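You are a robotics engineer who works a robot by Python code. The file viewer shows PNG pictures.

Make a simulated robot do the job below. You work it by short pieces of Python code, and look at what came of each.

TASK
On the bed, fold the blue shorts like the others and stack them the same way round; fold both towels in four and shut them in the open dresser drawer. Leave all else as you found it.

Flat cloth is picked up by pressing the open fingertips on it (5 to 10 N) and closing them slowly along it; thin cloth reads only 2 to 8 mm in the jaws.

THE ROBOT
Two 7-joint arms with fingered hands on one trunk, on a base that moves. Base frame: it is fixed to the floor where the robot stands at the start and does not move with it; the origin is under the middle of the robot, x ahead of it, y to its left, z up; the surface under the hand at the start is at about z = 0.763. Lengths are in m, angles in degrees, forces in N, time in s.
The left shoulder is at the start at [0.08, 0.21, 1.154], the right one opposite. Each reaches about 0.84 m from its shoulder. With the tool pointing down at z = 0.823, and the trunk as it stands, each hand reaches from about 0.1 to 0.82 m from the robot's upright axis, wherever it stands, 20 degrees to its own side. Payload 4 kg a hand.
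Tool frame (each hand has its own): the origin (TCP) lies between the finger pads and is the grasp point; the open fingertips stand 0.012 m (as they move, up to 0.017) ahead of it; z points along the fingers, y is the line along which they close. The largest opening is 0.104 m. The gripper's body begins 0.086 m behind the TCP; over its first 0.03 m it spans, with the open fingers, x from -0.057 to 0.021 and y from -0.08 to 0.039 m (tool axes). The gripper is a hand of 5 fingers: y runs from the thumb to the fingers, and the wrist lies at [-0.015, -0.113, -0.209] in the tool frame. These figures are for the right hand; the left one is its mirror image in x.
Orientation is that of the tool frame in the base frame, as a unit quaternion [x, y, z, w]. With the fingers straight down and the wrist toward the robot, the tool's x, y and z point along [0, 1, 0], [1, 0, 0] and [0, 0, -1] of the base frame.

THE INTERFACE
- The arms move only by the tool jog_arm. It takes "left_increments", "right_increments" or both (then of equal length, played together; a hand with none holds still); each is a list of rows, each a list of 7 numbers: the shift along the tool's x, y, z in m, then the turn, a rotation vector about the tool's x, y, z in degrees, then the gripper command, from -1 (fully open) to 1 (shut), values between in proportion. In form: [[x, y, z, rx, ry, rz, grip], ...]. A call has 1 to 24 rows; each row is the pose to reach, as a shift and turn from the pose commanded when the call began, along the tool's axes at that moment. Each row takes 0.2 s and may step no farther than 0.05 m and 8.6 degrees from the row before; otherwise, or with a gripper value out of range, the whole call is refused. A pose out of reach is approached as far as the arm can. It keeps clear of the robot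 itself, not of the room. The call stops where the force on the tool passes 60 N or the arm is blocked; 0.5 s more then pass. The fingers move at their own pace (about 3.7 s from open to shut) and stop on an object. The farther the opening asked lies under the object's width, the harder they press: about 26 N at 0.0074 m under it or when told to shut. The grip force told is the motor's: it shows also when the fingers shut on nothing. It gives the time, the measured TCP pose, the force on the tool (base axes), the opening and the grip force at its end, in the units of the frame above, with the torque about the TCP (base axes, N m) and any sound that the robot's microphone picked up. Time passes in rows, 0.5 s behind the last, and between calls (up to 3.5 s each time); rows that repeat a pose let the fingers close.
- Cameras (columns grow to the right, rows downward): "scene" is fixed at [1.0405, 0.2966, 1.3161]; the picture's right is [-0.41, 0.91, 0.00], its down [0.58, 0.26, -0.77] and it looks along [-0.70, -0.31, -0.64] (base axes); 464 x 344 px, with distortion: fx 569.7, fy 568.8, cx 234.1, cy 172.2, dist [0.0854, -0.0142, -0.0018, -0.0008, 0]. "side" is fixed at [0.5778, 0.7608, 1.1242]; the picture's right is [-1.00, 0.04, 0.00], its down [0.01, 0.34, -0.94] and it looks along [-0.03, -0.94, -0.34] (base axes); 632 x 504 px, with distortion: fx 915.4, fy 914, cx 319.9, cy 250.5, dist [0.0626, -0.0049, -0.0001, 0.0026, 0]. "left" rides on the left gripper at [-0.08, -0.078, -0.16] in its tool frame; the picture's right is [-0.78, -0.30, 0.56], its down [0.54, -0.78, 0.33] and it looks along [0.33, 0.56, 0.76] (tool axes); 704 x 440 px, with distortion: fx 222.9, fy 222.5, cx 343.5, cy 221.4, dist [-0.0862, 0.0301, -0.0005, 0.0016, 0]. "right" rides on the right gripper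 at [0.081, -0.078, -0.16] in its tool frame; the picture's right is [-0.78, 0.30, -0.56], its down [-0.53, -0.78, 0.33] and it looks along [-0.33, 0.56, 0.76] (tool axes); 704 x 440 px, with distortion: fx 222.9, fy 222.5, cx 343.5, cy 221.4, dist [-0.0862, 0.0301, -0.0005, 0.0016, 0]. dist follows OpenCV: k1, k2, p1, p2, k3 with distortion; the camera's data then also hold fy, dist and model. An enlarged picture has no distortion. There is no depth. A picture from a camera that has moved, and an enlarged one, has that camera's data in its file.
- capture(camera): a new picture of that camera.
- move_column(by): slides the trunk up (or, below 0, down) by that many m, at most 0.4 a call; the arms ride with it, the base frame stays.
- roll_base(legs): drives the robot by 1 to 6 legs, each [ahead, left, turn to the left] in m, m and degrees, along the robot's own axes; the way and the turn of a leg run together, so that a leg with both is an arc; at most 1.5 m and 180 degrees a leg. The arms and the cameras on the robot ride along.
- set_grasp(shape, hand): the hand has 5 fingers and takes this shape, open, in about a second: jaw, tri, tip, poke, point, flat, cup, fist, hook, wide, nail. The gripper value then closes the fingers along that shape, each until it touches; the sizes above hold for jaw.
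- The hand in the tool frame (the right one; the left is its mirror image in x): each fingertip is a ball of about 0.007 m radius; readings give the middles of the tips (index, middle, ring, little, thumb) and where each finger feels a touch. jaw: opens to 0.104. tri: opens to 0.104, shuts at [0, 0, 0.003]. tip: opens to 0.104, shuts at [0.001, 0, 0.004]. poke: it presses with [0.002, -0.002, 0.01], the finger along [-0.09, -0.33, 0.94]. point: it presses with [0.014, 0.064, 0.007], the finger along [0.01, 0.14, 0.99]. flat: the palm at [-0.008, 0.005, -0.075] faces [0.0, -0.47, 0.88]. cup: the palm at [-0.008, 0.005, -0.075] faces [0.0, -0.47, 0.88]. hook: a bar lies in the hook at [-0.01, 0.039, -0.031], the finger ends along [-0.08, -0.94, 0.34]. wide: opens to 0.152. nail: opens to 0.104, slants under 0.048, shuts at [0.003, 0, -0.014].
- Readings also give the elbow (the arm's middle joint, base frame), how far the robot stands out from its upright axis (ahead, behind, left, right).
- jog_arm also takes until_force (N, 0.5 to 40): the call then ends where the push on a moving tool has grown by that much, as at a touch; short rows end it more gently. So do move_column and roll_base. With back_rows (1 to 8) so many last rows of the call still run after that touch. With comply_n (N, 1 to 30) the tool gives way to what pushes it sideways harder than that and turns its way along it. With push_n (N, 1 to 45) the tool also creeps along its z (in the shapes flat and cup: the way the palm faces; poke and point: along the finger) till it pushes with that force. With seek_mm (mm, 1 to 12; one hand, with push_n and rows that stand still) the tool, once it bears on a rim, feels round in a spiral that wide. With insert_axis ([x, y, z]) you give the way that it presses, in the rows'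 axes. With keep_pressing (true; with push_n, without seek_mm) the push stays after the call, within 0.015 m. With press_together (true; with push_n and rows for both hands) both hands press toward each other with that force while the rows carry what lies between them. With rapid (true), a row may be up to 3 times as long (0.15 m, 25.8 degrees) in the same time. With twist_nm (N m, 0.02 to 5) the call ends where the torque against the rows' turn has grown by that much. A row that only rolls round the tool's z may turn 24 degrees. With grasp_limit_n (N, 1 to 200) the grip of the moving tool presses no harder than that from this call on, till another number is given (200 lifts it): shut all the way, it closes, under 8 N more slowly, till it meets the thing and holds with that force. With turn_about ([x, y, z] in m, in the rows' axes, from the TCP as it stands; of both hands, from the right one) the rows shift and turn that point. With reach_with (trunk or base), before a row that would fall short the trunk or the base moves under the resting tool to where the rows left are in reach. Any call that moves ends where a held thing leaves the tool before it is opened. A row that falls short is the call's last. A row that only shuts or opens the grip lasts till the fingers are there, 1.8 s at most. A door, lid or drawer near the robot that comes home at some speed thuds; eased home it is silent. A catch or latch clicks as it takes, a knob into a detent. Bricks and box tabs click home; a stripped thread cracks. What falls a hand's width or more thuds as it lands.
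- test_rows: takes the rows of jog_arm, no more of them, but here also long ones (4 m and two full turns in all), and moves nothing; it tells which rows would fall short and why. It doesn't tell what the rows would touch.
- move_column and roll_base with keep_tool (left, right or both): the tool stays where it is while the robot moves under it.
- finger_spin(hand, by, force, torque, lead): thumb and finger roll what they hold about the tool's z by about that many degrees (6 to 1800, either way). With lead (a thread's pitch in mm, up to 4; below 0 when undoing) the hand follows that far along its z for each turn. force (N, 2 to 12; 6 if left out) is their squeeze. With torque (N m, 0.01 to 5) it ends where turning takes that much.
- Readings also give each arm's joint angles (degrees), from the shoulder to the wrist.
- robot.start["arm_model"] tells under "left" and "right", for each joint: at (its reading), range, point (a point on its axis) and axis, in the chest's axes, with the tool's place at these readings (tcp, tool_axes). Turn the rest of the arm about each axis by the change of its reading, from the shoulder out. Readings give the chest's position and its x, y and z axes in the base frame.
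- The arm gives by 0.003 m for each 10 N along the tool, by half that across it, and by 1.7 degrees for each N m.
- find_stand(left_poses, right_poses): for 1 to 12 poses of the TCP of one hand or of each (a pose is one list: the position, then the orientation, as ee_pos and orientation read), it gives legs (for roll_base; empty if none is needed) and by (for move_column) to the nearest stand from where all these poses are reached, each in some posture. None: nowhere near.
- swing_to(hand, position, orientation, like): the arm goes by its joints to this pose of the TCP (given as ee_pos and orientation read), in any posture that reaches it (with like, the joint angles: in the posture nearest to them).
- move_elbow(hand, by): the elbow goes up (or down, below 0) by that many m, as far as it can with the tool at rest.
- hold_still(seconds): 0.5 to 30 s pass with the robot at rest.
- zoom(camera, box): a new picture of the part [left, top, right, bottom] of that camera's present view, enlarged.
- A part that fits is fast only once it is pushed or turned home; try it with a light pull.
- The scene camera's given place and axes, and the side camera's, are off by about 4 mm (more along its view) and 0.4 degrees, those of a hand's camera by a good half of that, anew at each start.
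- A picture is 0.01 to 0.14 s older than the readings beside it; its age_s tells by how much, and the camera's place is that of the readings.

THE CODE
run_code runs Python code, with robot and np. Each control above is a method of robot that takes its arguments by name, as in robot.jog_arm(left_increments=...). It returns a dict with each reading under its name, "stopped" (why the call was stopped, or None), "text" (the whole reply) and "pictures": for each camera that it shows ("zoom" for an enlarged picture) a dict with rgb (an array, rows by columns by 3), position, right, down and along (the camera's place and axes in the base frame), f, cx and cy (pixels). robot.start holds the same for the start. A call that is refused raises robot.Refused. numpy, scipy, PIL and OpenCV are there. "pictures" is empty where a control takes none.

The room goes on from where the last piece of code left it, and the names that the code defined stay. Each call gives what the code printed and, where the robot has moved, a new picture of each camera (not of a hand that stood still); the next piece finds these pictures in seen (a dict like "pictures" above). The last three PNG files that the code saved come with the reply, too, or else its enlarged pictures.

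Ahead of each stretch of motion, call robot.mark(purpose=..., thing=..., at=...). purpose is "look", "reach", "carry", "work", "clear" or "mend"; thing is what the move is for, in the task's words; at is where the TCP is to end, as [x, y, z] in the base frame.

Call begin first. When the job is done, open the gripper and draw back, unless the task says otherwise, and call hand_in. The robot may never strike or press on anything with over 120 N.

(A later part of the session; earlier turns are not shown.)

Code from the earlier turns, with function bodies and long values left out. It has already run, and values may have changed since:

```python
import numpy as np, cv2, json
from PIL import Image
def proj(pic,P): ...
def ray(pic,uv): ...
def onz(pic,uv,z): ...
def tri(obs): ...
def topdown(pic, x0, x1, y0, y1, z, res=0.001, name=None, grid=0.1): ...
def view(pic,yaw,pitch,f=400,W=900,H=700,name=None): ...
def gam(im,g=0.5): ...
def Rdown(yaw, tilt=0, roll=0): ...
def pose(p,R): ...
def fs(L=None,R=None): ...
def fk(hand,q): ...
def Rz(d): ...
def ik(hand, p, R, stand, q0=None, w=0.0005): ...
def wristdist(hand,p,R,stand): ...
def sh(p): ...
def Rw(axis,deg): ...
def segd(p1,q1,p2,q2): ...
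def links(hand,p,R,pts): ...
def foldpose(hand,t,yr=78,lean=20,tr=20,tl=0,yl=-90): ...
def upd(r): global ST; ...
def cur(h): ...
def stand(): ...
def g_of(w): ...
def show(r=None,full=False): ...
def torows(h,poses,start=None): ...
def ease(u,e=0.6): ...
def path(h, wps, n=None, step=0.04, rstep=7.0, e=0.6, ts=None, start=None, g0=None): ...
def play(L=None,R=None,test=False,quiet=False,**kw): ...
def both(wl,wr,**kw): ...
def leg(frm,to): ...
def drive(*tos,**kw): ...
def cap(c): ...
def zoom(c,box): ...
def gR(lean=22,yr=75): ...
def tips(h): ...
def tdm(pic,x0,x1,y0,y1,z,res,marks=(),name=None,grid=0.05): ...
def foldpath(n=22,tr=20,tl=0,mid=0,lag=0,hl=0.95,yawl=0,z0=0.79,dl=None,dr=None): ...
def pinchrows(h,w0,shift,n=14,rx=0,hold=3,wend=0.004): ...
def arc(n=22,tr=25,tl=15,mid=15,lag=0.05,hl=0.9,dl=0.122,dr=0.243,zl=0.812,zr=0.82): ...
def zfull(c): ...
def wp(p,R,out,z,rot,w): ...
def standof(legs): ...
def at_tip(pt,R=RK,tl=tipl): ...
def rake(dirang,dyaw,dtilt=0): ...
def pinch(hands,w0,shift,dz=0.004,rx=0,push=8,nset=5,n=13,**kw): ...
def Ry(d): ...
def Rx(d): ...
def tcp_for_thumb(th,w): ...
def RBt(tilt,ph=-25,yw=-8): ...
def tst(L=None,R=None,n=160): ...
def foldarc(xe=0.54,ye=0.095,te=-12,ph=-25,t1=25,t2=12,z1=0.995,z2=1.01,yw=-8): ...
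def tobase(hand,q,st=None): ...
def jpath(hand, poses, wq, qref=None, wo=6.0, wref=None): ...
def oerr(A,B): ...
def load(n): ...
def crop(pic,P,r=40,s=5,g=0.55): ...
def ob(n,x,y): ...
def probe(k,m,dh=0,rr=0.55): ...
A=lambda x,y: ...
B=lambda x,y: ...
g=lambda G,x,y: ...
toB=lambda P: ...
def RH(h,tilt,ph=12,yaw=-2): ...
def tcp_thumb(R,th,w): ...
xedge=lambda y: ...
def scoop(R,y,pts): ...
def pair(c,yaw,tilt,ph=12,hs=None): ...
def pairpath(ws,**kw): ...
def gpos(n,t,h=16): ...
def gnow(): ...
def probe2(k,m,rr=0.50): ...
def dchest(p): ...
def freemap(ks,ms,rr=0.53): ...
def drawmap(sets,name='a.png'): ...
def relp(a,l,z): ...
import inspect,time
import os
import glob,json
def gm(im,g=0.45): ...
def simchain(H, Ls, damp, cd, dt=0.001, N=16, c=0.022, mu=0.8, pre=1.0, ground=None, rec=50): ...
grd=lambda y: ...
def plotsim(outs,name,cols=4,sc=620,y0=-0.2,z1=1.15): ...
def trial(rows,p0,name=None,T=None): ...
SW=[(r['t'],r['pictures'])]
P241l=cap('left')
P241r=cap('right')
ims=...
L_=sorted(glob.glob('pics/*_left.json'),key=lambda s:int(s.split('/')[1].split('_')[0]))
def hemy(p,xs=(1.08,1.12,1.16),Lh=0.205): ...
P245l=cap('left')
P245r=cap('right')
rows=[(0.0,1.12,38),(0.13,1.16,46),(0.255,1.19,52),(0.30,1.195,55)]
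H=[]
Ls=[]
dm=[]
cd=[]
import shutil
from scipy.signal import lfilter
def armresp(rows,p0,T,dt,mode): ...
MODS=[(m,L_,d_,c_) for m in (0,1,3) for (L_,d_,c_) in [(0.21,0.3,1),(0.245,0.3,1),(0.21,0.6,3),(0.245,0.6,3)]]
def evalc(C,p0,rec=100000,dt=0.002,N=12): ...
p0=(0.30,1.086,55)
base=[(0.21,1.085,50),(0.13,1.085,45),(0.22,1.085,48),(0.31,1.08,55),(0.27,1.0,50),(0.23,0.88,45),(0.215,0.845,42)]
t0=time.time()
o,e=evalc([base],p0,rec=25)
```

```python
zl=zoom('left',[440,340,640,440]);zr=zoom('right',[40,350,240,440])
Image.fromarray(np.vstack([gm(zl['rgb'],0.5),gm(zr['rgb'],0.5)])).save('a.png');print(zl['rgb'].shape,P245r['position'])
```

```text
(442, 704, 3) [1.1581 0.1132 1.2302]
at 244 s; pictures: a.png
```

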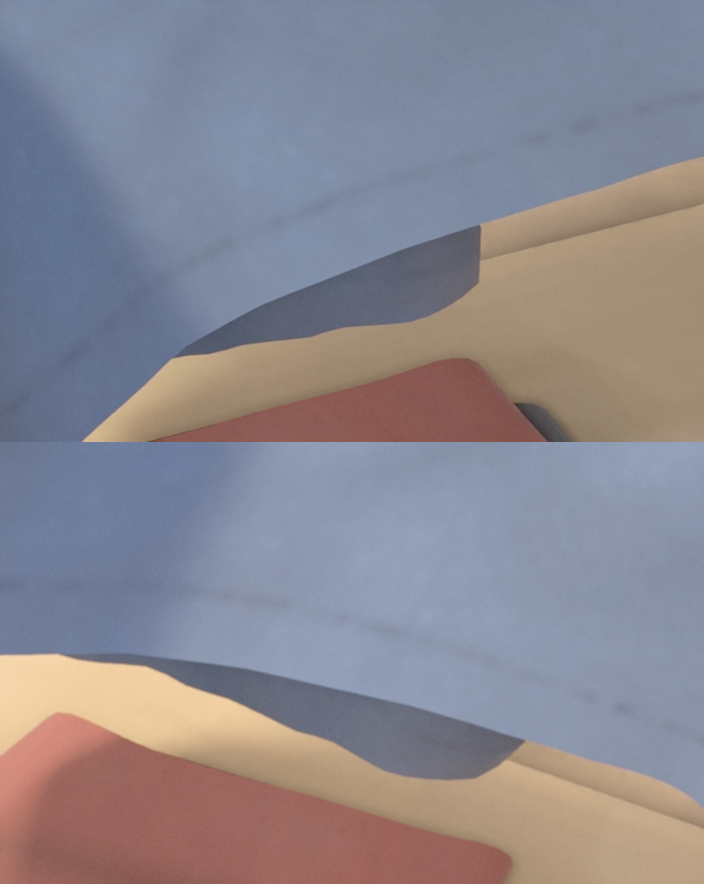

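```python
print('waist',tri([(zl,(479,283)),(zr,(476,777-442))]))
print('red corner',tri([(zl,(468,359)),(zr,(511,853-442))]), onz(zl,(468,359),0.80),onz(zr,(511,853-442),0.80),onz(zr,(58,714-442),0.80))
MODS=[(m,L_,d_,c_) for m in (0,1,3) for (L_,d_,c_) in [(0.21,0.3,1),(0.25,0.3,1),(0.21,0.6,3),(0.25,0.6,3)]]
CH=1.115;p0=(0.30,1.086,55)
def wd(y,z,t):
    a=np.radians(t+28.4);return np.sqrt((y-0.2365*np.sin(a)+0.496)**2+(z+0.2365*np.cos(a)-CH)**2+0.06**2)
TI=np.array([50,45,48,54,52,47,44,44.])
def mkrows(x):
    x=x.reshape(-1,2);r=np.c_[np.vstack([x,[[0.235,0.845]]]),TI];return r
def cost(X):
    C=[mkrows(x) for x in X];o,e=evalc(C,p0);c=[]
    for r,ee in zip(C,e):
        W=np.vstack([p0,r]);st=np.linalg.norm(np.diff(W[:,:2],axis=0),axis=1)
        pen=np.clip(st-0.135,0,None).sum()*5+np.clip(wd(r[:,0],r[:,1],r[:,2])-0.588,0,None).sum()*5+np.clip(0.845-r[:,1],0,None).sum()*5+np.clip(r[:,1]-1.15,0,None).sum()*5
        c.append(pen-0.5*np.minimum(ee,0.22).mean()-0.5*np.sort(ee)[:3].mean()+0.02*st.sum())
    return np.array(c),e
mu_=np.array([(0.19,1.085),(0.09,1.085),(0.19,1.085),(0.31,1.08),(0.31,0.98),(0.28,0.87),(0.25,0.85)]).ravel();sg=np.ones(14)*0.02
rng=np.random.default_rng(0);t0=time.time()
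while time.time()-t0<45:
    X=mu_+sg*rng.standard_normal((60,14));X[0]=mu_;c,e=cost(X);i=np.argsort(c)[:10]
    mu_=X[i].mean(0);sg=0.6*sg+0.4*X[i].std(0)+0.001
print(np.round(mkrows(mu_),3),c[0],np.round(e[0],3),np.round(sg,3))
o,e=evalc([mkrows(mu_)],p0,rec=25);plotsim(o,'a.png')
```

```text
waist (array([1.14704289, 0.34529578, 0.94646555]), array([0.0004, 0.0004]))
red corner (array([1.17106614, 0.45415293, 0.78186098]), array([0., 0.])) [[1.16650214 0.44044724 0.8       ]] [[1.17054242 0.44038544 0.8       ]] [[0.98657132 0.44910297 0.8       ]]
[[ 0.184  1.061 50.   ]
 [ 0.125  1.084 45.   ]
 [ 0.228  1.092 48.   ]
 [ 0.317  1.103 54.   ]
 [ 0.292  1.045 52.   ]
 [ 0.293  0.922 47.   ]
 [ 0.253  0.855 44.   ]
 [ 0.235  0.845 44.   ]] -0.14892855283380835 [0.157 0.179 0.16  0.125 0.178 0.198 0.182 0.171 0.191 0.204 0.193 0.185] [0.011 0.013 0.016 0.011 0.015 0.016 0.007 0.015 0.011 0.009 0.008 0.009 0.016 0.01 ]
at 244 s; pictures: a.png
```

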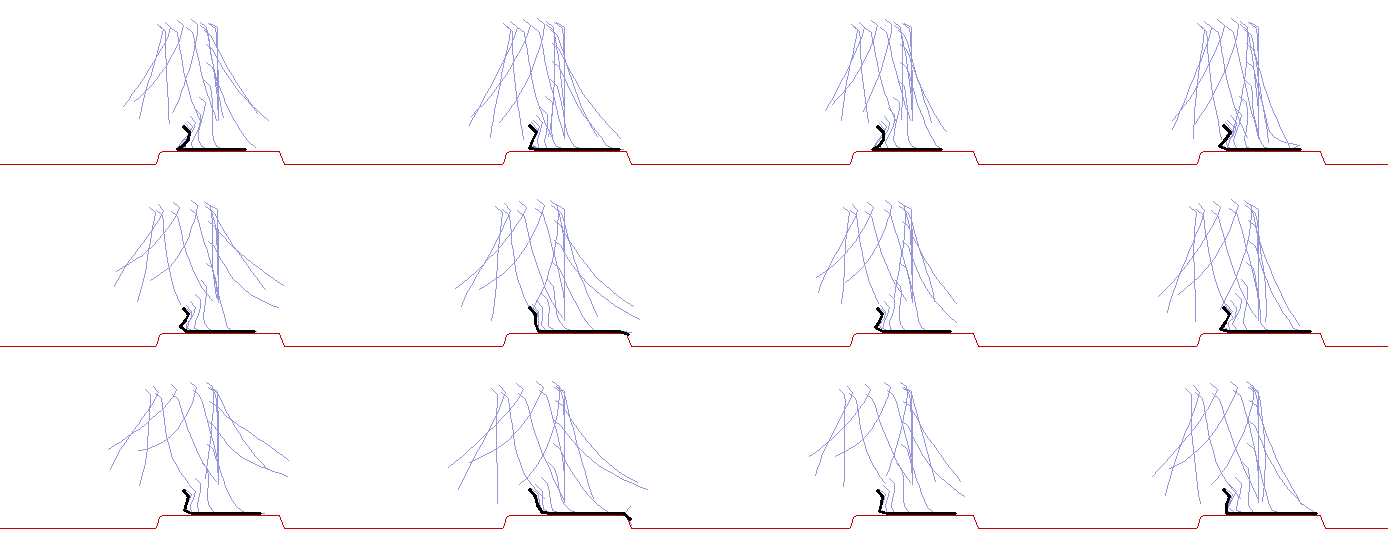

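```python
def cost(X):
    C=[mkrows(x) for x in X];o,e=evalc(C,p0);c=[]
    for r,ee in zip(C,e):
        W=np.vstack([p0,r]);st=np.linalg.norm(np.diff(W[:,:2],axis=0),axis=1)
        pen=np.clip(st-0.147,0,None).sum()*2+np.clip(wd(r[:,0],r[:,1],r[:,2])-0.592,0,None).sum()*2+np.clip(0.845-r[:,1],0,None).sum()*2+np.clip(r[:,1]-1.15,0,None).sum()*2
        c.append(pen-0.6*np.minimum(ee,0.215).mean()-0.4*np.sort(ee)[:3].mean()+0.005*st.sum())
    return np.array(c),e
def es(mu_,tmax,s0=0.012):
    n=len(mu_);Cv=np.eye(n)*s0**2;t0=time.time();best=(9,None,None)
    while time.time()-t0<tmax:
        X=rng.multivariate_normal(mu_,Cv,50);X[0]=mu_;c,e=cost(X);i=np.argsort(c)[:10]
        if c[i[0]]<best[0]: best=(c[i[0]],X[i[0]].copy(),e[i[0]])
        D=X[i]-mu_;mu_=X[i].mean(0);Cv=0.75*Cv+0.25*D.T@D/10+np.eye(n)*1e-7
    return best
m0=np.array([(0.17,1.07),(0.05,1.085),(0.19,1.10),(0.32,1.09),(0.32,0.99),(0.28,0.85),(0.25,0.845)]).ravel()
b1=es(m0,55);print(np.round(mkrows(b1[1]),3),b1[0],np.round(b1[2],3))
o,e=evalc([mkrows(b1[1])],p0,rec=25);plotsim(o,'a.png')
```

```text
[[ 0.165  1.036 50.   ]
 [ 0.093  1.073 45.   ]
 [ 0.218  1.108 48.   ]
 [ 0.325  1.099 54.   ]
 [ 0.312  1.056 52.   ]
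 [ 0.304  0.912 47.   ]
 [ 0.281  0.852 44.   ]
 [ 0.235  0.845 44.   ]] -0.18202251251338017 [0.181 0.198 0.184 0.142 0.204 0.21  0.208 0.193 0.215 0.214 0.22  0.211]
at 244 s; pictures: a.png
```

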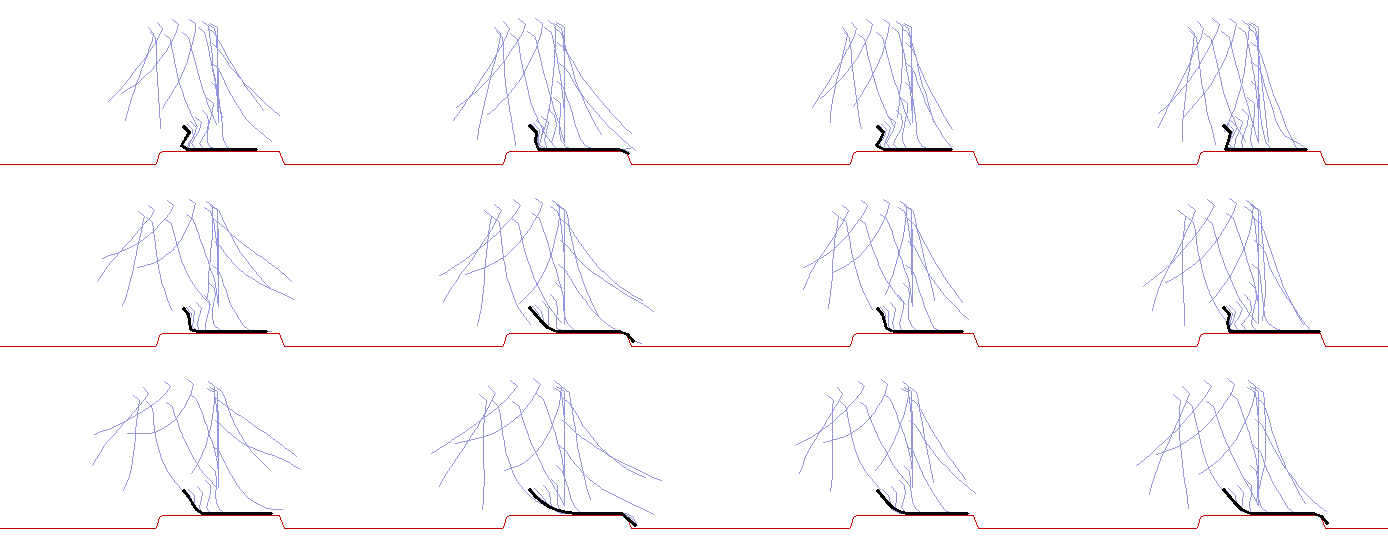

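```python
rows=np.c_[np.array([(0.172,1.058),(0.088,1.08),(0.215,1.106),(0.325,1.10),(0.314,1.052),(0.302,0.912),(0.272,0.853),(0.228,0.845)]),TI]
o,e=evalc([rows],p0,rec=25);print(np.round(e,3))
robot.mark(purpose='carry',thing='blue shorts',at=[1.017,0.23,0.845])
r=upd(robot.move_column(by=-0.11));show(r)
W=[pair((1.115+0.042*(y-0.30),y,z),87.6,t) for y,z,t in rows];L=[(w[0][0],w[0][1],1.0) for w in W];R=[(w[1][0],w[1][1],1.0) for w in W]
print(tst(L,R,400))
for h,P in (('left',L),('right',R)):
    o_,Q=jpath(h,P,[.002]*7);print(h);print(np.round(Q))
```

```text
[[0.181 0.199 0.185 0.134 0.202 0.211 0.208 0.187 0.214 0.212 0.217 0.211]]
t 246.0 stopped None base [1.0619, -0.5756, 87.8] chest z 1.1136
  left [1.018, 0.3025, 1.0861] F [-0.3, -1.3, -0.6] w 0.0041 gf 25.4 q [-4.8, 74.3, -11.6, 31.6, 1.4, -12.8, 16.7] elb [0.884, -0.206, 1.014]
  right [1.2077, 0.2979, 1.0867] F [-1.1, 0.8, -1.8] w 0.0045 gf 26.2 q [4.4, 76.2, -31.0, 31.5, 24.4, -10.6, 13.0] elb [1.317, -0.221, 1.026]
   | stops so far: 3
every row is in reach
left
[[ -2.  51. -12.  77.  -0. -39.  17.]
 [ -3.  47. -12.  97.  -0. -61.  18.]
 [ -3.  64. -11.  63.   4. -41.  15.]
 [ -6.  87. -21.  10.  22.  -4.   6.]
 [ -5.  78. -14.  20.  13.  -7.   9.]
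 [ -6.  71. -18.  11.  13.   4.  13.]
 [ -6.  60. -10.  22.   9.   0.   8.]
 [ -7.  47.  -3.  43.   3.  -8.   8.]]
right
[[ 13.  53. -29.  79.   7. -39.  25.]
 [ 16.  50. -29.  99.   9. -60.  25.]
 [ 10.  66. -28.  65.  13. -40.  22.]
 [  1.  86. -42.  15.  44.  -5.   5.]
 [  3.  78. -33.  23.  30.  -8.   9.]
 [  2.  70. -42.  16.  32.   3.  16.]
 [  3.  59. -29.  25.  25.  -0.   9.]
 [  3.  46. -18.  45.  13.  -8.   8.]]
at 246 s; pictures: scene, right, left, side
```

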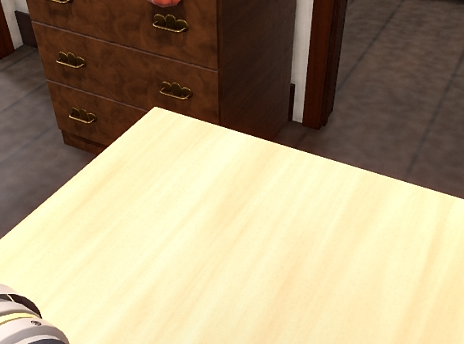

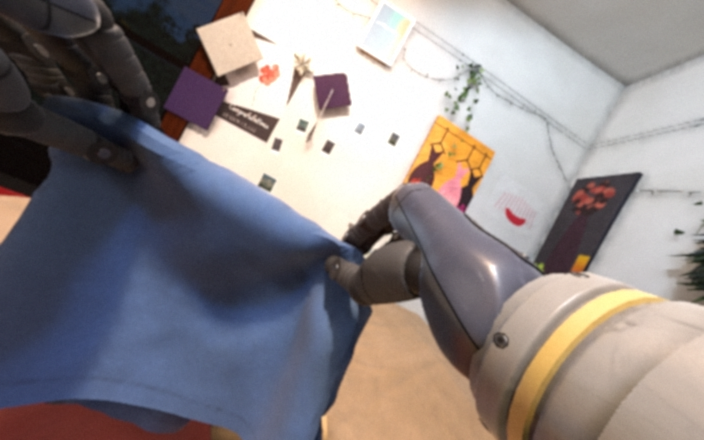

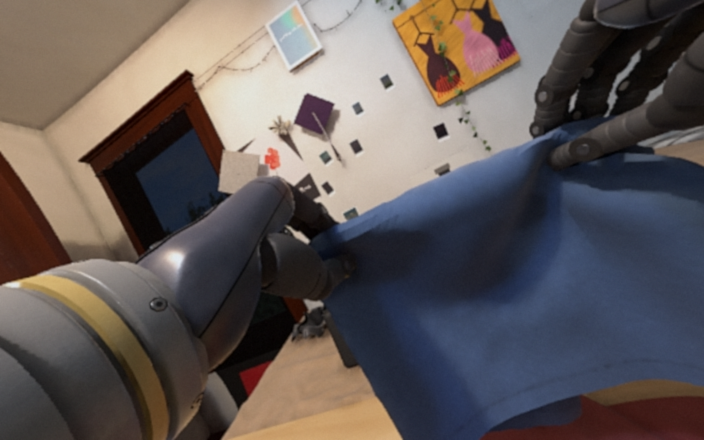

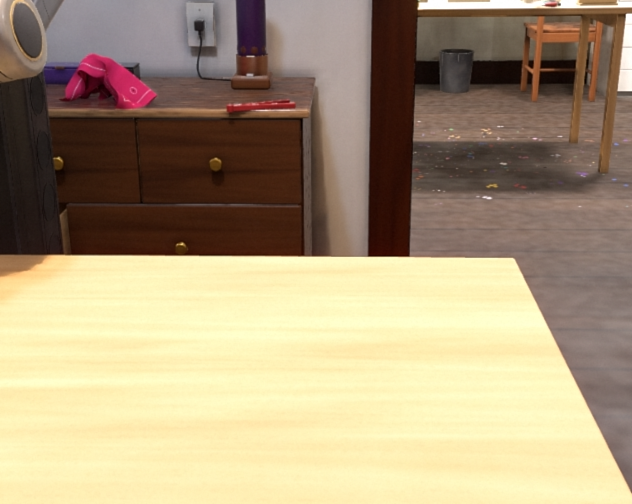

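```python
TI=np.array([50,46,49,53,50,42,38,38.])
q4f=lambda r: 2*np.degrees(np.arccos(np.clip((wd(r[:,0],r[:,1],r[:,2])+0.004)/0.6,0,1)))
def cost(X):
    C=[mkrows(x) for x in X];o,e=evalc(C,p0);c=[]
    for r,ee in zip(C,e):
        W=np.vstack([p0,r]);st=np.linalg.norm(np.diff(W[:,:2],axis=0),axis=1);q=q4f(W)
        pen=np.clip(st-0.147,0,None).sum()*2+np.clip(wd(r[:,0],r[:,1],r[:,2])-0.584,0,None).sum()*3+np.clip(0.845-r[:,1],0,None).sum()*2+np.clip(r[:,1]-1.15,0,None).sum()*2
        pen+=np.clip(np.abs(np.diff(q))-39,0,None).sum()*0.004+np.clip(1.055-r[:3,1],0,None).sum()*2
        c.append(pen-0.6*np.minimum(ee,0.215).mean()-0.4*np.sort(ee)[:3].mean()+0.005*st.sum())
    return np.array(c),e
m0=np.array([(0.195,1.06),(0.08,1.08),(0.225,1.106),(0.312,1.10),(0.305,1.04),(0.28,0.90),(0.255,0.85)]).ravel()
b2=es(m0,55,0.008);rows=mkrows(b2[1]);print(np.round(rows,3),b2[0],np.round(b2[2],3),np.round(q4f(rows)))
W=[pair((1.115+0.042*(y-0.30),y,z),87.6,t) for y,z,t in rows];L=[(w[0][0],w[0][1],1.0) for w in W];R=[(w[1][0],w[1][1],1.0) for w in W]
print(tst(L,R,400))
for h,P in (('left',L),('right',R)):
    o_,Q=jpath(h,P,[.002]*7);print(h);print(np.round(Q))
```

```text
[[ 0.229  1.082 50.   ]
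 [ 0.108  1.089 46.   ]
 [ 0.235  1.124 49.   ]
 [ 0.317  1.083 53.   ]
 [ 0.316  1.074 50.   ]
 [ 0.296  0.928 42.   ]
 [ 0.274  0.849 38.   ]
 [ 0.235  0.845 38.   ]] -0.1778423620504789 [0.176 0.194 0.18  0.14  0.197 0.206 0.202 0.181 0.207 0.209 0.212 0.201] [ 67. 100.  63.  25.  24.  25.  24.  47.]
every row is in reach
left
[[ -3.  62. -12.  60.   3. -33.  16.]
 [ -2.  50. -13.  92.   0. -58.  18.]
 [ -3.  69. -12.  56.   5. -37.  15.]
 [ -5.  81. -16.  18.  13.  -8.  11.]
 [ -5.  82. -17.  18.  15. -11.  10.]
 [ -5.  70. -16.  19.  13.  -8.  11.]
 [ -5.  64. -15.  19.  12.  -6.  11.]
 [ -5.  51. -10.  40.   3. -15.  15.]]
right
[[ 10.  64. -28.  61.  12. -32.  23.]
 [ 15.  53. -29.  94.   9. -57.  25.]
 [  9.  71. -27.  58.  15. -37.  21.]
 [  3.  82. -41.  22.  30.  -8.  18.]
 [  3.  83. -42.  21.  35. -11.  15.]
 [  4.  70. -41.  23.  30.  -8.  17.]
 [  4.  64. -39.  22.  27.  -6.  17.]
 [  7.  52. -30.  43.  12. -15.  21.]]
at 248 s; pictures: scene, side
```

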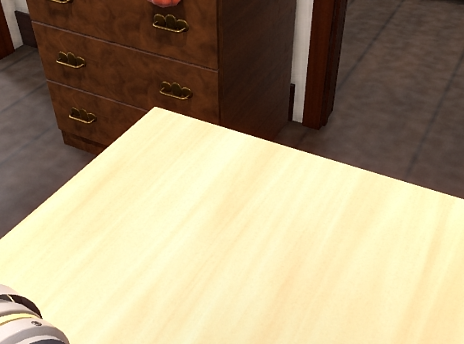

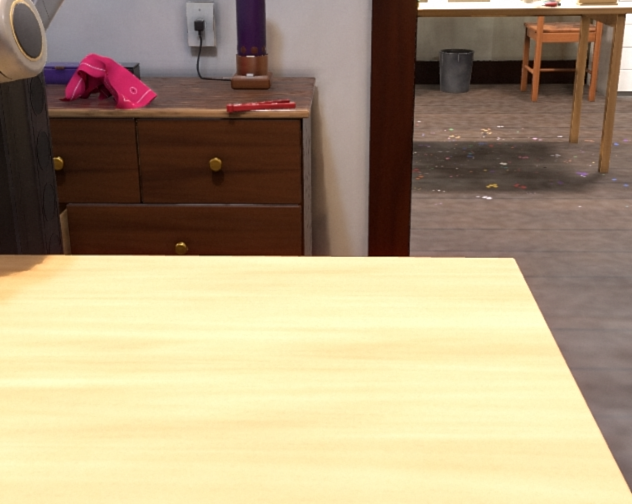

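```python
rows[6,1]=0.855;rows[7]=[0.232,0.85,39]
W=[pair((1.115+0.042*(y-0.30),y,z),87.6,t) for y,z,t in rows];L=[(w[0][0],w[0][1],1.0) for w in W];R=[(w[1][0],w[1][1],1.0) for w in W]
robot.mark(purpose='carry',thing='blue shorts',at=[1.017,0.232,0.85])
r=upd(robot.jog_arm(left_increments=torows('left',L),right_increments=torows('right',R),rapid=True));show(r)
```

```text
t 251.1 stopped None base [1.0618, -0.5756, 87.8] chest z 1.1139
  left [1.017, 0.2362, 0.8494] F [0.5, -0.2, 0.9] w 0.004 gf 26.0 q [-6.1, 50.5, -6.2, 41.2, 3.8, -14.1, 10.3] elb [0.883, -0.272, 0.908]
  right [1.2058, 0.2268, 0.8493] F [-0.9, 1.4, 0.1] w 0.0045 gf 25.7 q [3.4, 50.0, -19.6, 43.9, 13.8, -15.3, 11.0] elb [1.301, -0.289, 0.907]
   | left joints allow a turn about the tool's z of: [0.0, 0.0]
   | right joints allow a turn about the tool's z of: [80.0, 0.0]
   | stops so far: 3
at 251 s; pictures: scene, right, left, side
```

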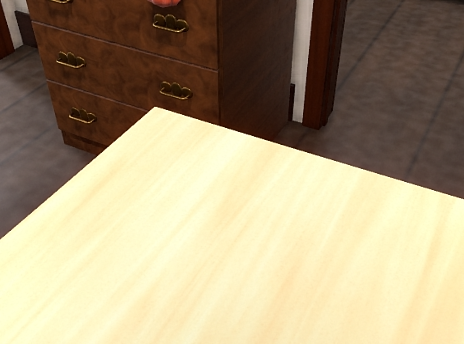

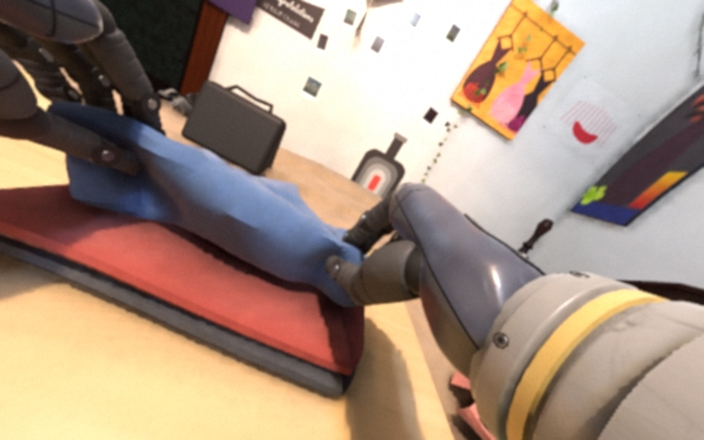

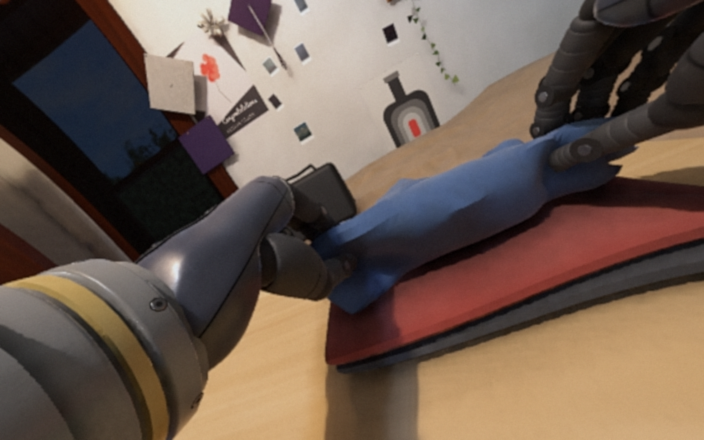

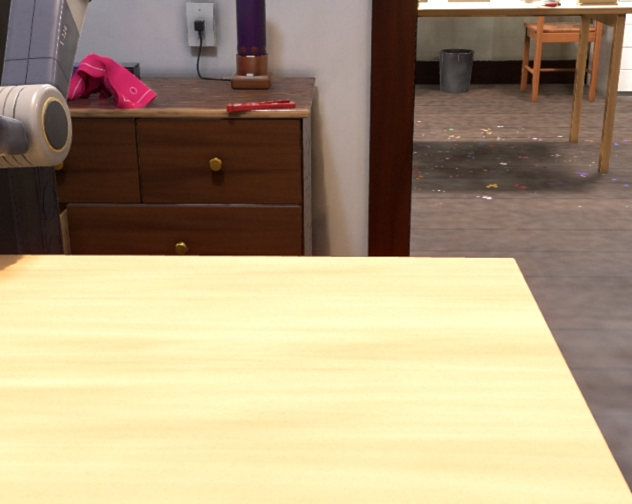

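```python
P251l=cap('left');P251r=cap('right')
zl=zoom('left',[300,100,700,390]);zr=zoom('right',[0,80,400,410])
Image.fromarray(gm(zl['rgb'],0.6)).save('a.png');Image.fromarray(gm(zr['rgb'],0.8)).save('b.png')
Image.fromarray(np.hstack([tdm(P251l,0.9,1.4,0.05,0.55,0.80,0.001),tdm(P251r,0.9,1.4,0.05,0.55,0.80,0.001)])).save('c.png')
```

```text
at 252 s; pictures: a.png, b.png, c.png
```

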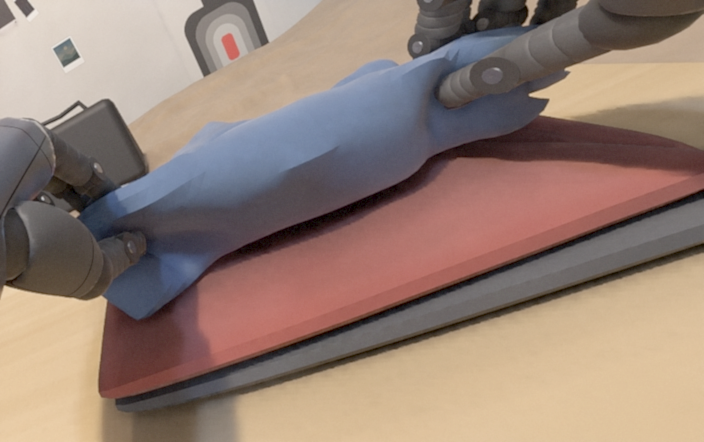

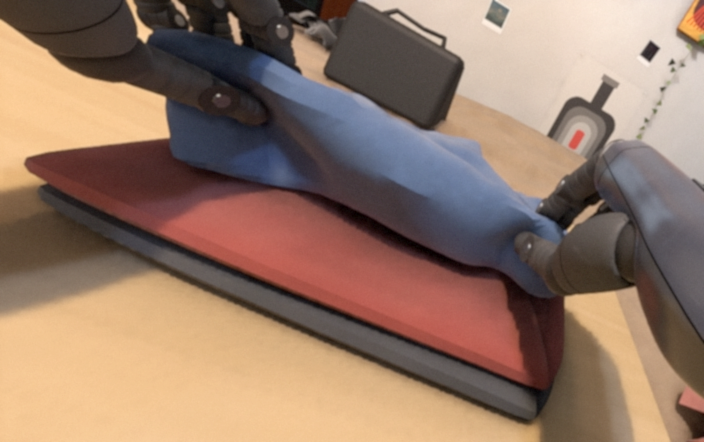

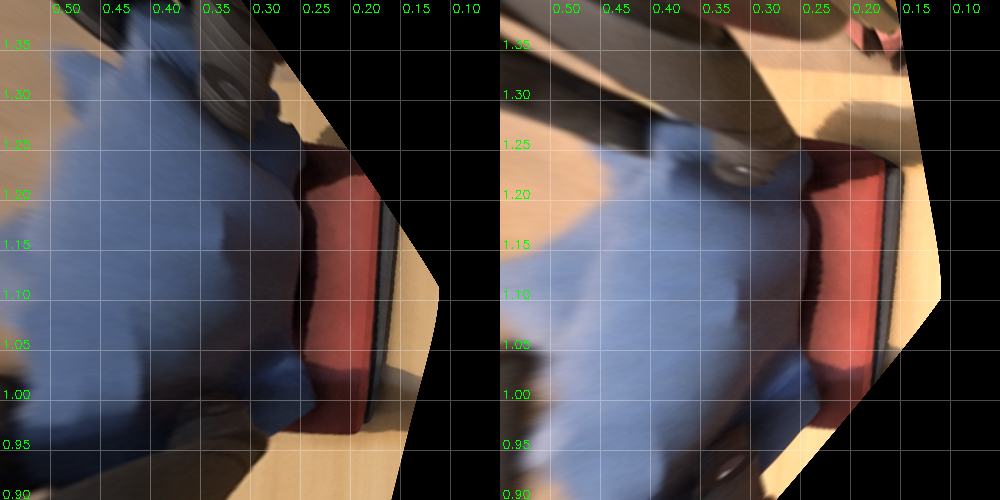

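```python
print('red near-left',tri([(zl,(101,393)),(zr,(26,162))]))
print('grey near-left',tri([(zl,(117,407)),(zr,(39,192))]))
print('hump',tri([(zl,(390,61)),(zr,(478,142))]))
print('hump2',tri([(zl,(210,123)),(zr,(345,90))]))
print('belly corner',tri([(zl,(140,319)),(zr,(176,158))]))
print('fold left end',tri([(zl,(80,212)),(zr,(150,35))]))
print('red near-right',onz(zr,(548,388),0.80))
z1=zoom('left',[370,120,560,230]);z2=zoom('right',[170,130,360,260])
Image.fromarray(np.vstack([gm(z1['rgb'],0.6),gm(z2['rgb'],0.8)])).save('a.png')
```

```text
red near-left (array([0.96419777, 0.19920569, 0.79242966]), array([0.0013, 0.0013]))
grey near-left (array([0.96406582, 0.20299007, 0.77377992]), array([0.0016, 0.0016]))
hump (array([1.1468731 , 0.19023979, 0.89678302]), array([0.0056, 0.0056]))
hump2 (array([1.08152166, 0.2040621 , 0.89584997]), array([0.0036, 0.0036]))
belly corner (array([0.99773821, 0.22601268, 0.80475999]), array([0.0013, 0.0013]))
fold left end (array([1.01393979, 0.19407421, 0.8869824 ]), array([0.0075, 0.0075]))
red near-right [[1.24101216 0.16693605 0.8       ]]
at 252 s; pictures: a.png
```

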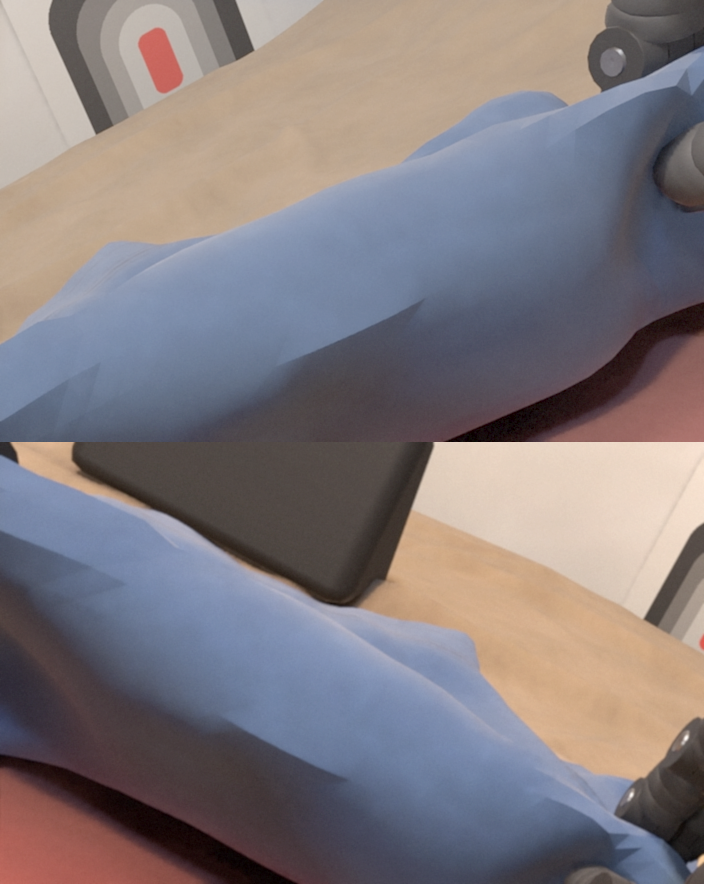

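```python
print(tri([(z1,(112,243)),(z2,(473,195))]))
print(tri([(z1,(540,92)),(z2,(625,336))]))
print(tri([(z1,(540,92)),(z2,(473,195))]))
print(tri([(z1,(425,298)),(z2,(345,337))]))
print(P251l['position'],P251r['position'])
```

```text
(array([1.13495248, 0.48376217, 0.83002876]), array([0.0016, 0.0016]))
(array([1.20645567, 0.27215991, 0.86386243]), array([0.0006, 0.0006]))
(array([1.14772981, 0.19239072, 0.89665767]), array([0.0053, 0.0053]))
(array([1.13512923, 0.21619692, 0.85384252]), array([0.0018, 0.0018]))
[1.0547 0.0642 0.9339] [1.1544 0.0596 0.9357]
at 252 s; pictures: none, as the robot has not moved
```

```python
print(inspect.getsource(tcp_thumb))
YW=86.0
L1,R1=pairpath([((1.107,0.200,0.824),YW,42)],n=5)
fw=Rz(YW)@[1,0,0]
out={}
for h,P in (('left',L1),('right',R1)):
    p,Rm,_=P[-1];th=p+Rm@np.array([0,-0.006,0.002]);rows_=[(a,b,1.0) for a,b,_ in P]
    seq=[(0.000,0.0,0.012),(0.001,-0.002,0.018),(0.003,-0.004,0.024),(0.006,-0.005,0.030),(0.010,-0.006,0.036),(0.016,-0.006,0.042),(0.024,-0.006,0.048),(0.034,-0.006,0.054),(0.046,-0.005,0.06),(0.060,-0.003,0.06),(0.078,0.003,0.06),(0.098,0.018,0.06),(0.115,0.04,0.06),(0.125,0.06,0.06)]
    for b,dz,w in seq:
        t=th-b*fw+[0,0,dz];rows_.append((t-Rm@np.array([0,-(w/2+0.007)*min(1,w/0.02),0.002]),Rm,g_of(w)))
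    out[h]=rows_
print(np.round([x[0] for x in out['left']],3))
print(tst(out['left'],out['right'],300))
```

```text
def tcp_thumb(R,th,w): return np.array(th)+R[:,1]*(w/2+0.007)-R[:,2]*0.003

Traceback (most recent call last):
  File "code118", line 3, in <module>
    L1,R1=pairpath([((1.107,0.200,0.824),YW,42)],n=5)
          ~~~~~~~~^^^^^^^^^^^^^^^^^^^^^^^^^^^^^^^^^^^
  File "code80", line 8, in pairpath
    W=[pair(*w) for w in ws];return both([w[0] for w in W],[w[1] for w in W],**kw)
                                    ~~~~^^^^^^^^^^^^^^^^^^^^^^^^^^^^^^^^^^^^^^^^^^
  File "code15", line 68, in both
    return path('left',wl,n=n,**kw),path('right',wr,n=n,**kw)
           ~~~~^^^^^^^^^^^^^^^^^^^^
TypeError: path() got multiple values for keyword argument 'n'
at 252 s; pictures: none, as the robot has not moved
```

```python
def both(wl,wr,n=None,**kw):
    n=n or max(len(path('left',wl,**kw)),len(path('right',wr,**kw)))
    return path('left',wl,n=n,**kw),path('right',wr,n=n,**kw)
YW=86.0
L1,R1=pairpath([((1.107,0.200,0.824),YW,42)],n=5)
fw=Rz(YW)@[1,0,0]
out={}
for h,P in (('left',L1),('right',R1)):
    p,Rm,_=P[-1];th=p+Rm@np.array([0,-0.008,0.002]);rows_=[(a,b,1.0) for a,b,_ in P]
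    seq=[(0.001,-0.001,0.008),(0.002,-0.002,0.014),(0.004,-0.003,0.02),(0.006,-0.004,0.026),(0.009,-0.005,0.032),(0.013,-0.005,0.038),(0.019,-0.005,0.044),(0.027,-0.005,0.050),(0.037,-0.005,0.056),(0.048,-0.004,0.06),(0.062,-0.002,0.06),(0.078,0.004,0.06),(0.098,0.02,0.06),(0.115,0.045,0.06),(0.122,0.065,0.06)]
    for b,dz,w in seq:
        t=th-b*fw+[0,0,dz];rows_.append((t-Rm@np.array([0,-(w/2+0.007),0.002]),Rm,g_of(w)))
    out[h]=rows_
print(np.round([x[0] for x in out['left']],3))
print(tst(out['left'],out['right'],300))
o_,Q=jpath('left',out['left'],[.002]*7);print(np.round(Q[[4,10,14,-1]]))
```

```text
[[1.016 0.232 0.846]
 [1.015 0.225 0.84 ]
 [1.014 0.217 0.833]
 [1.013 0.211 0.827]
 [1.012 0.207 0.824]
 [1.012 0.208 0.825]
 [1.012 0.209 0.826]
 [1.012 0.209 0.827]
 [1.012 0.21  0.828]
 [1.012 0.209 0.829]
 [1.012 0.207 0.831]
 [1.012 0.203 0.833]
 [1.012 0.197 0.835]
 [1.011 0.19  0.837]
 [1.01  0.18  0.839]
 [1.009 0.166 0.841]
 [1.008 0.15  0.847]
 [1.007 0.13  0.863]
 [1.006 0.113 0.888]
 [1.005 0.106 0.908]]
every row is in reach
[[ -3.  42. -11.  49.   8. -10.   8.]
 [ -3.  42. -11.  50.   8. -12.   8.]
 [ -3.  37. -10.  60.   6. -16.   9.]
 [ -3.  28.  -8.  87.   2. -35.  11.]]
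at 252 s; pictures: scene, side
```

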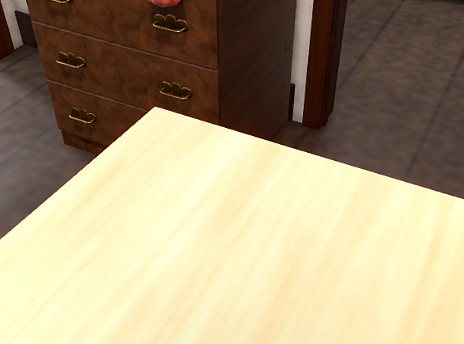

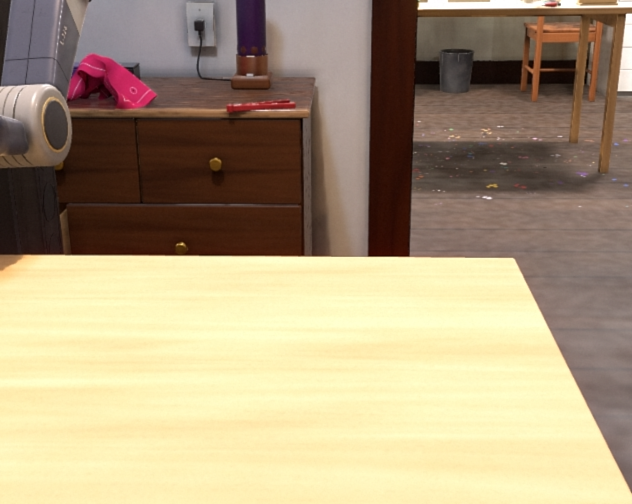

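```python
robot.mark(purpose='carry',thing='blue shorts',at=[1.012,0.207,0.824])
r=play(out['left'][:5],out['right'][:5])
zl=zoom('left',[300,100,700,390]);zr=zoom('right',[0,80,400,410])
Image.fromarray(np.vstack([gm(zl['rgb'],0.6),gm(zr['rgb'],0.8)])).save('a.png')
```

```text
t 253.5 stopped None base [1.0619, -0.5756, 87.8] chest z 1.1139
  left [1.0127, 0.2062, 0.8235] F [0.1, -0.7, 0.6] w 0.0041 gf 26.4 q [-2.6, 42.2, -11.6, 48.7, 9.3, -10.6, 7.8] elb [0.866, -0.302, 0.878]
  right [1.2019, 0.1936, 0.8247] F [1.0, 2.3, 1.0] w 0.0045 gf 25.6 q [-0.7, 39.5, -10.4, 52.9, 0.9, -12.0, 14.7] elb [1.282, -0.329, 0.87]
   | left joints allow a turn about the tool's z of: [0.0, 0.0]
   | right joints allow a turn about the tool's z of: [0.0, 0.0]
   | stops so far: 3
at 254 s; pictures: scene, right, left, side, a.png
```

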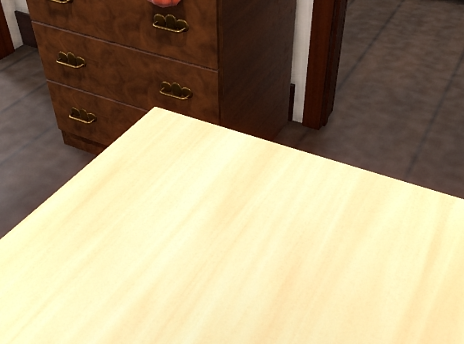

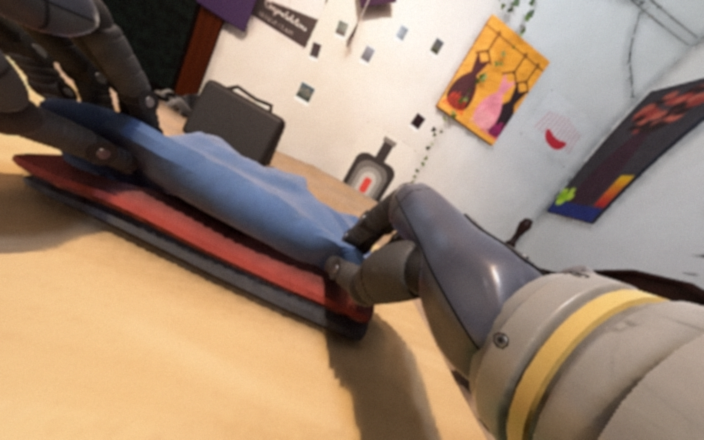

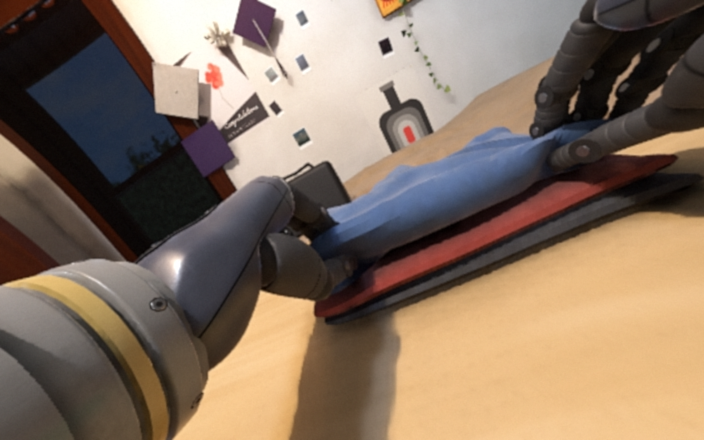

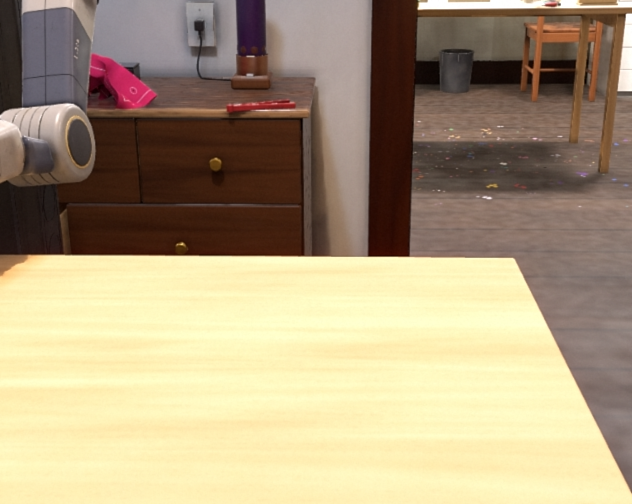

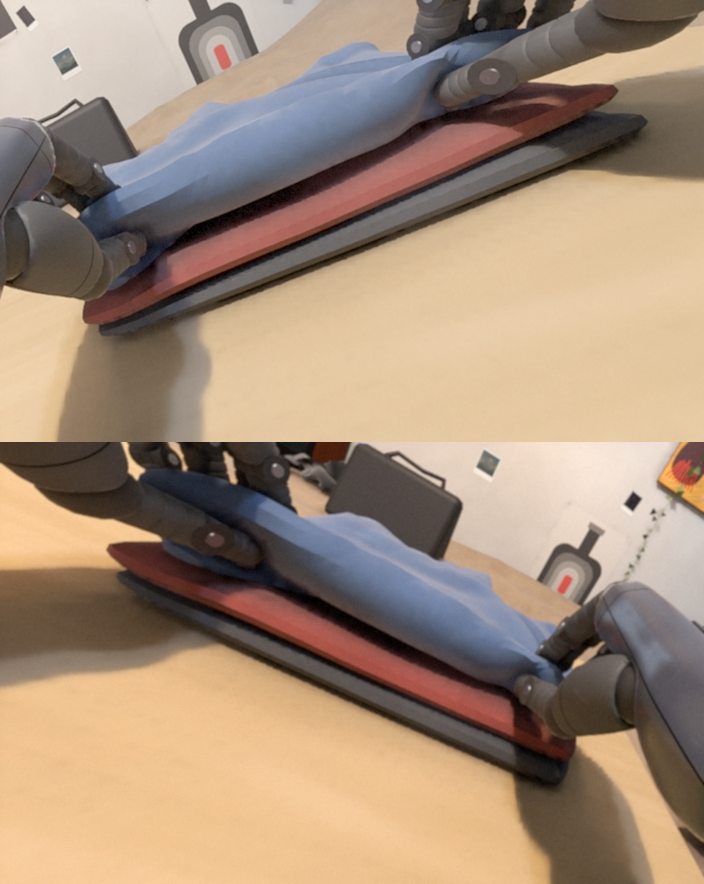

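```python
z1=zoom('left',[310,110,570,270]);z2=zoom('right',[130,110,390,270])
a=cv2.resize(gm(z1['rgb'],0.7),None,fx=1.5,fy=1.5);b=cv2.resize(gm(z2['rgb'],1.0),None,fx=1.5,fy=1.5)
Image.fromarray(a).save('a.png');Image.fromarray(b).save('b.png')
print(tri([(zl,(208,104)),(zr,(487,133))]),tri([(zl,(83,318)),(zr,(107,104))]),tri([(zl,(617,92)),(zr,(570,310))]))
```

```text
(array([1.14248625, 0.44366021, 0.83873896]), array([0.0018, 0.0018])) (array([0.96200657, 0.20072663, 0.79390903]), array([0.0021, 0.0021])) (array([1.24637141, 0.17561143, 0.79549506]), array([0.0004, 0.0004]))
at 258 s; pictures: a.png, b.png
```

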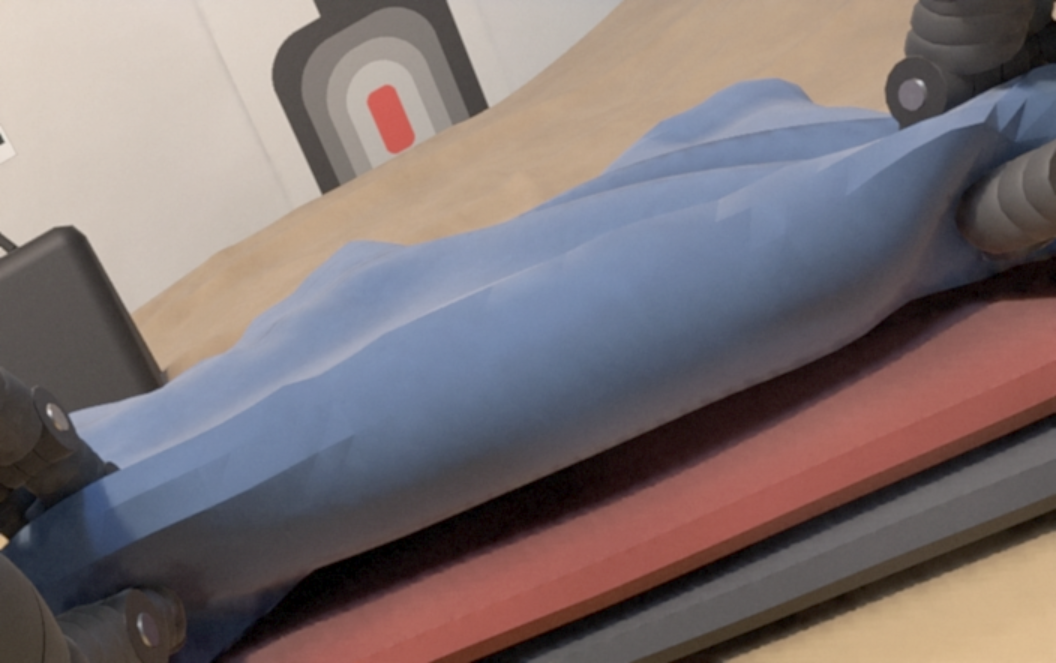

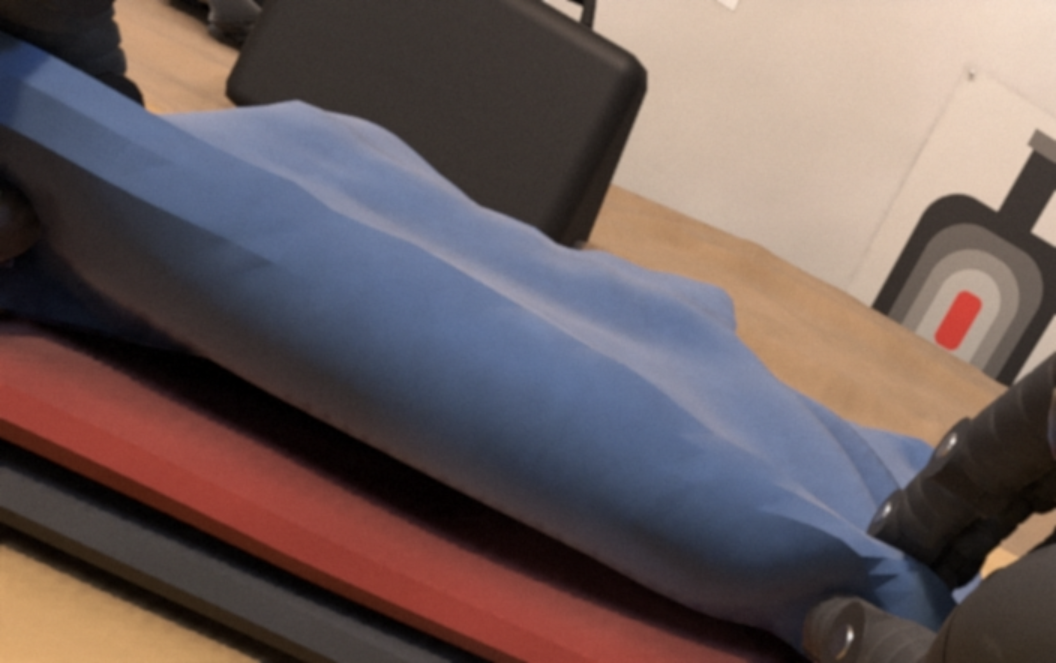

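```python
robot.mark(purpose='clear',thing='blue shorts',at=[1.005,0.106,0.908])
r=play(out['left'][5:],out['right'][5:])
P258l=cap('left');P258r=cap('right')
Image.fromarray(np.hstack([tdm(P258l,0.9,1.4,0.05,0.55,0.815,0.001),tdm(P258r,0.9,1.4,0.05,0.55,0.815,0.001)])).save('c.png')
```

```text
t 261.7 stopped None base [1.0619, -0.5756, 87.8] chest z 1.1136
  left [1.0051, 0.1057, 0.9081] F [-0.5, -0.6, -1.3] w 0.0589 gf 0.0 q [-3.4, 27.7, -8.6, 87.4, 1.2, -34.9, 12.1] elb [0.863, -0.367, 0.839]
  right [1.194, 0.0928, 0.9077] F [2.2, -0.7, -0.8] w 0.0592 gf 0.1 q [-1.0, 26.1, -9.5, 90.0, -1.6, -36.1, 14.5] elb [1.279, -0.391, 0.836]
   | left joints allow a turn about the tool's z of: [200.0, -190.0]
   | right joints allow a turn about the tool's z of: [190.0, -210.0]
   | stops so far: 3
at 262 s; pictures: scene, right, left, side, c.png
```

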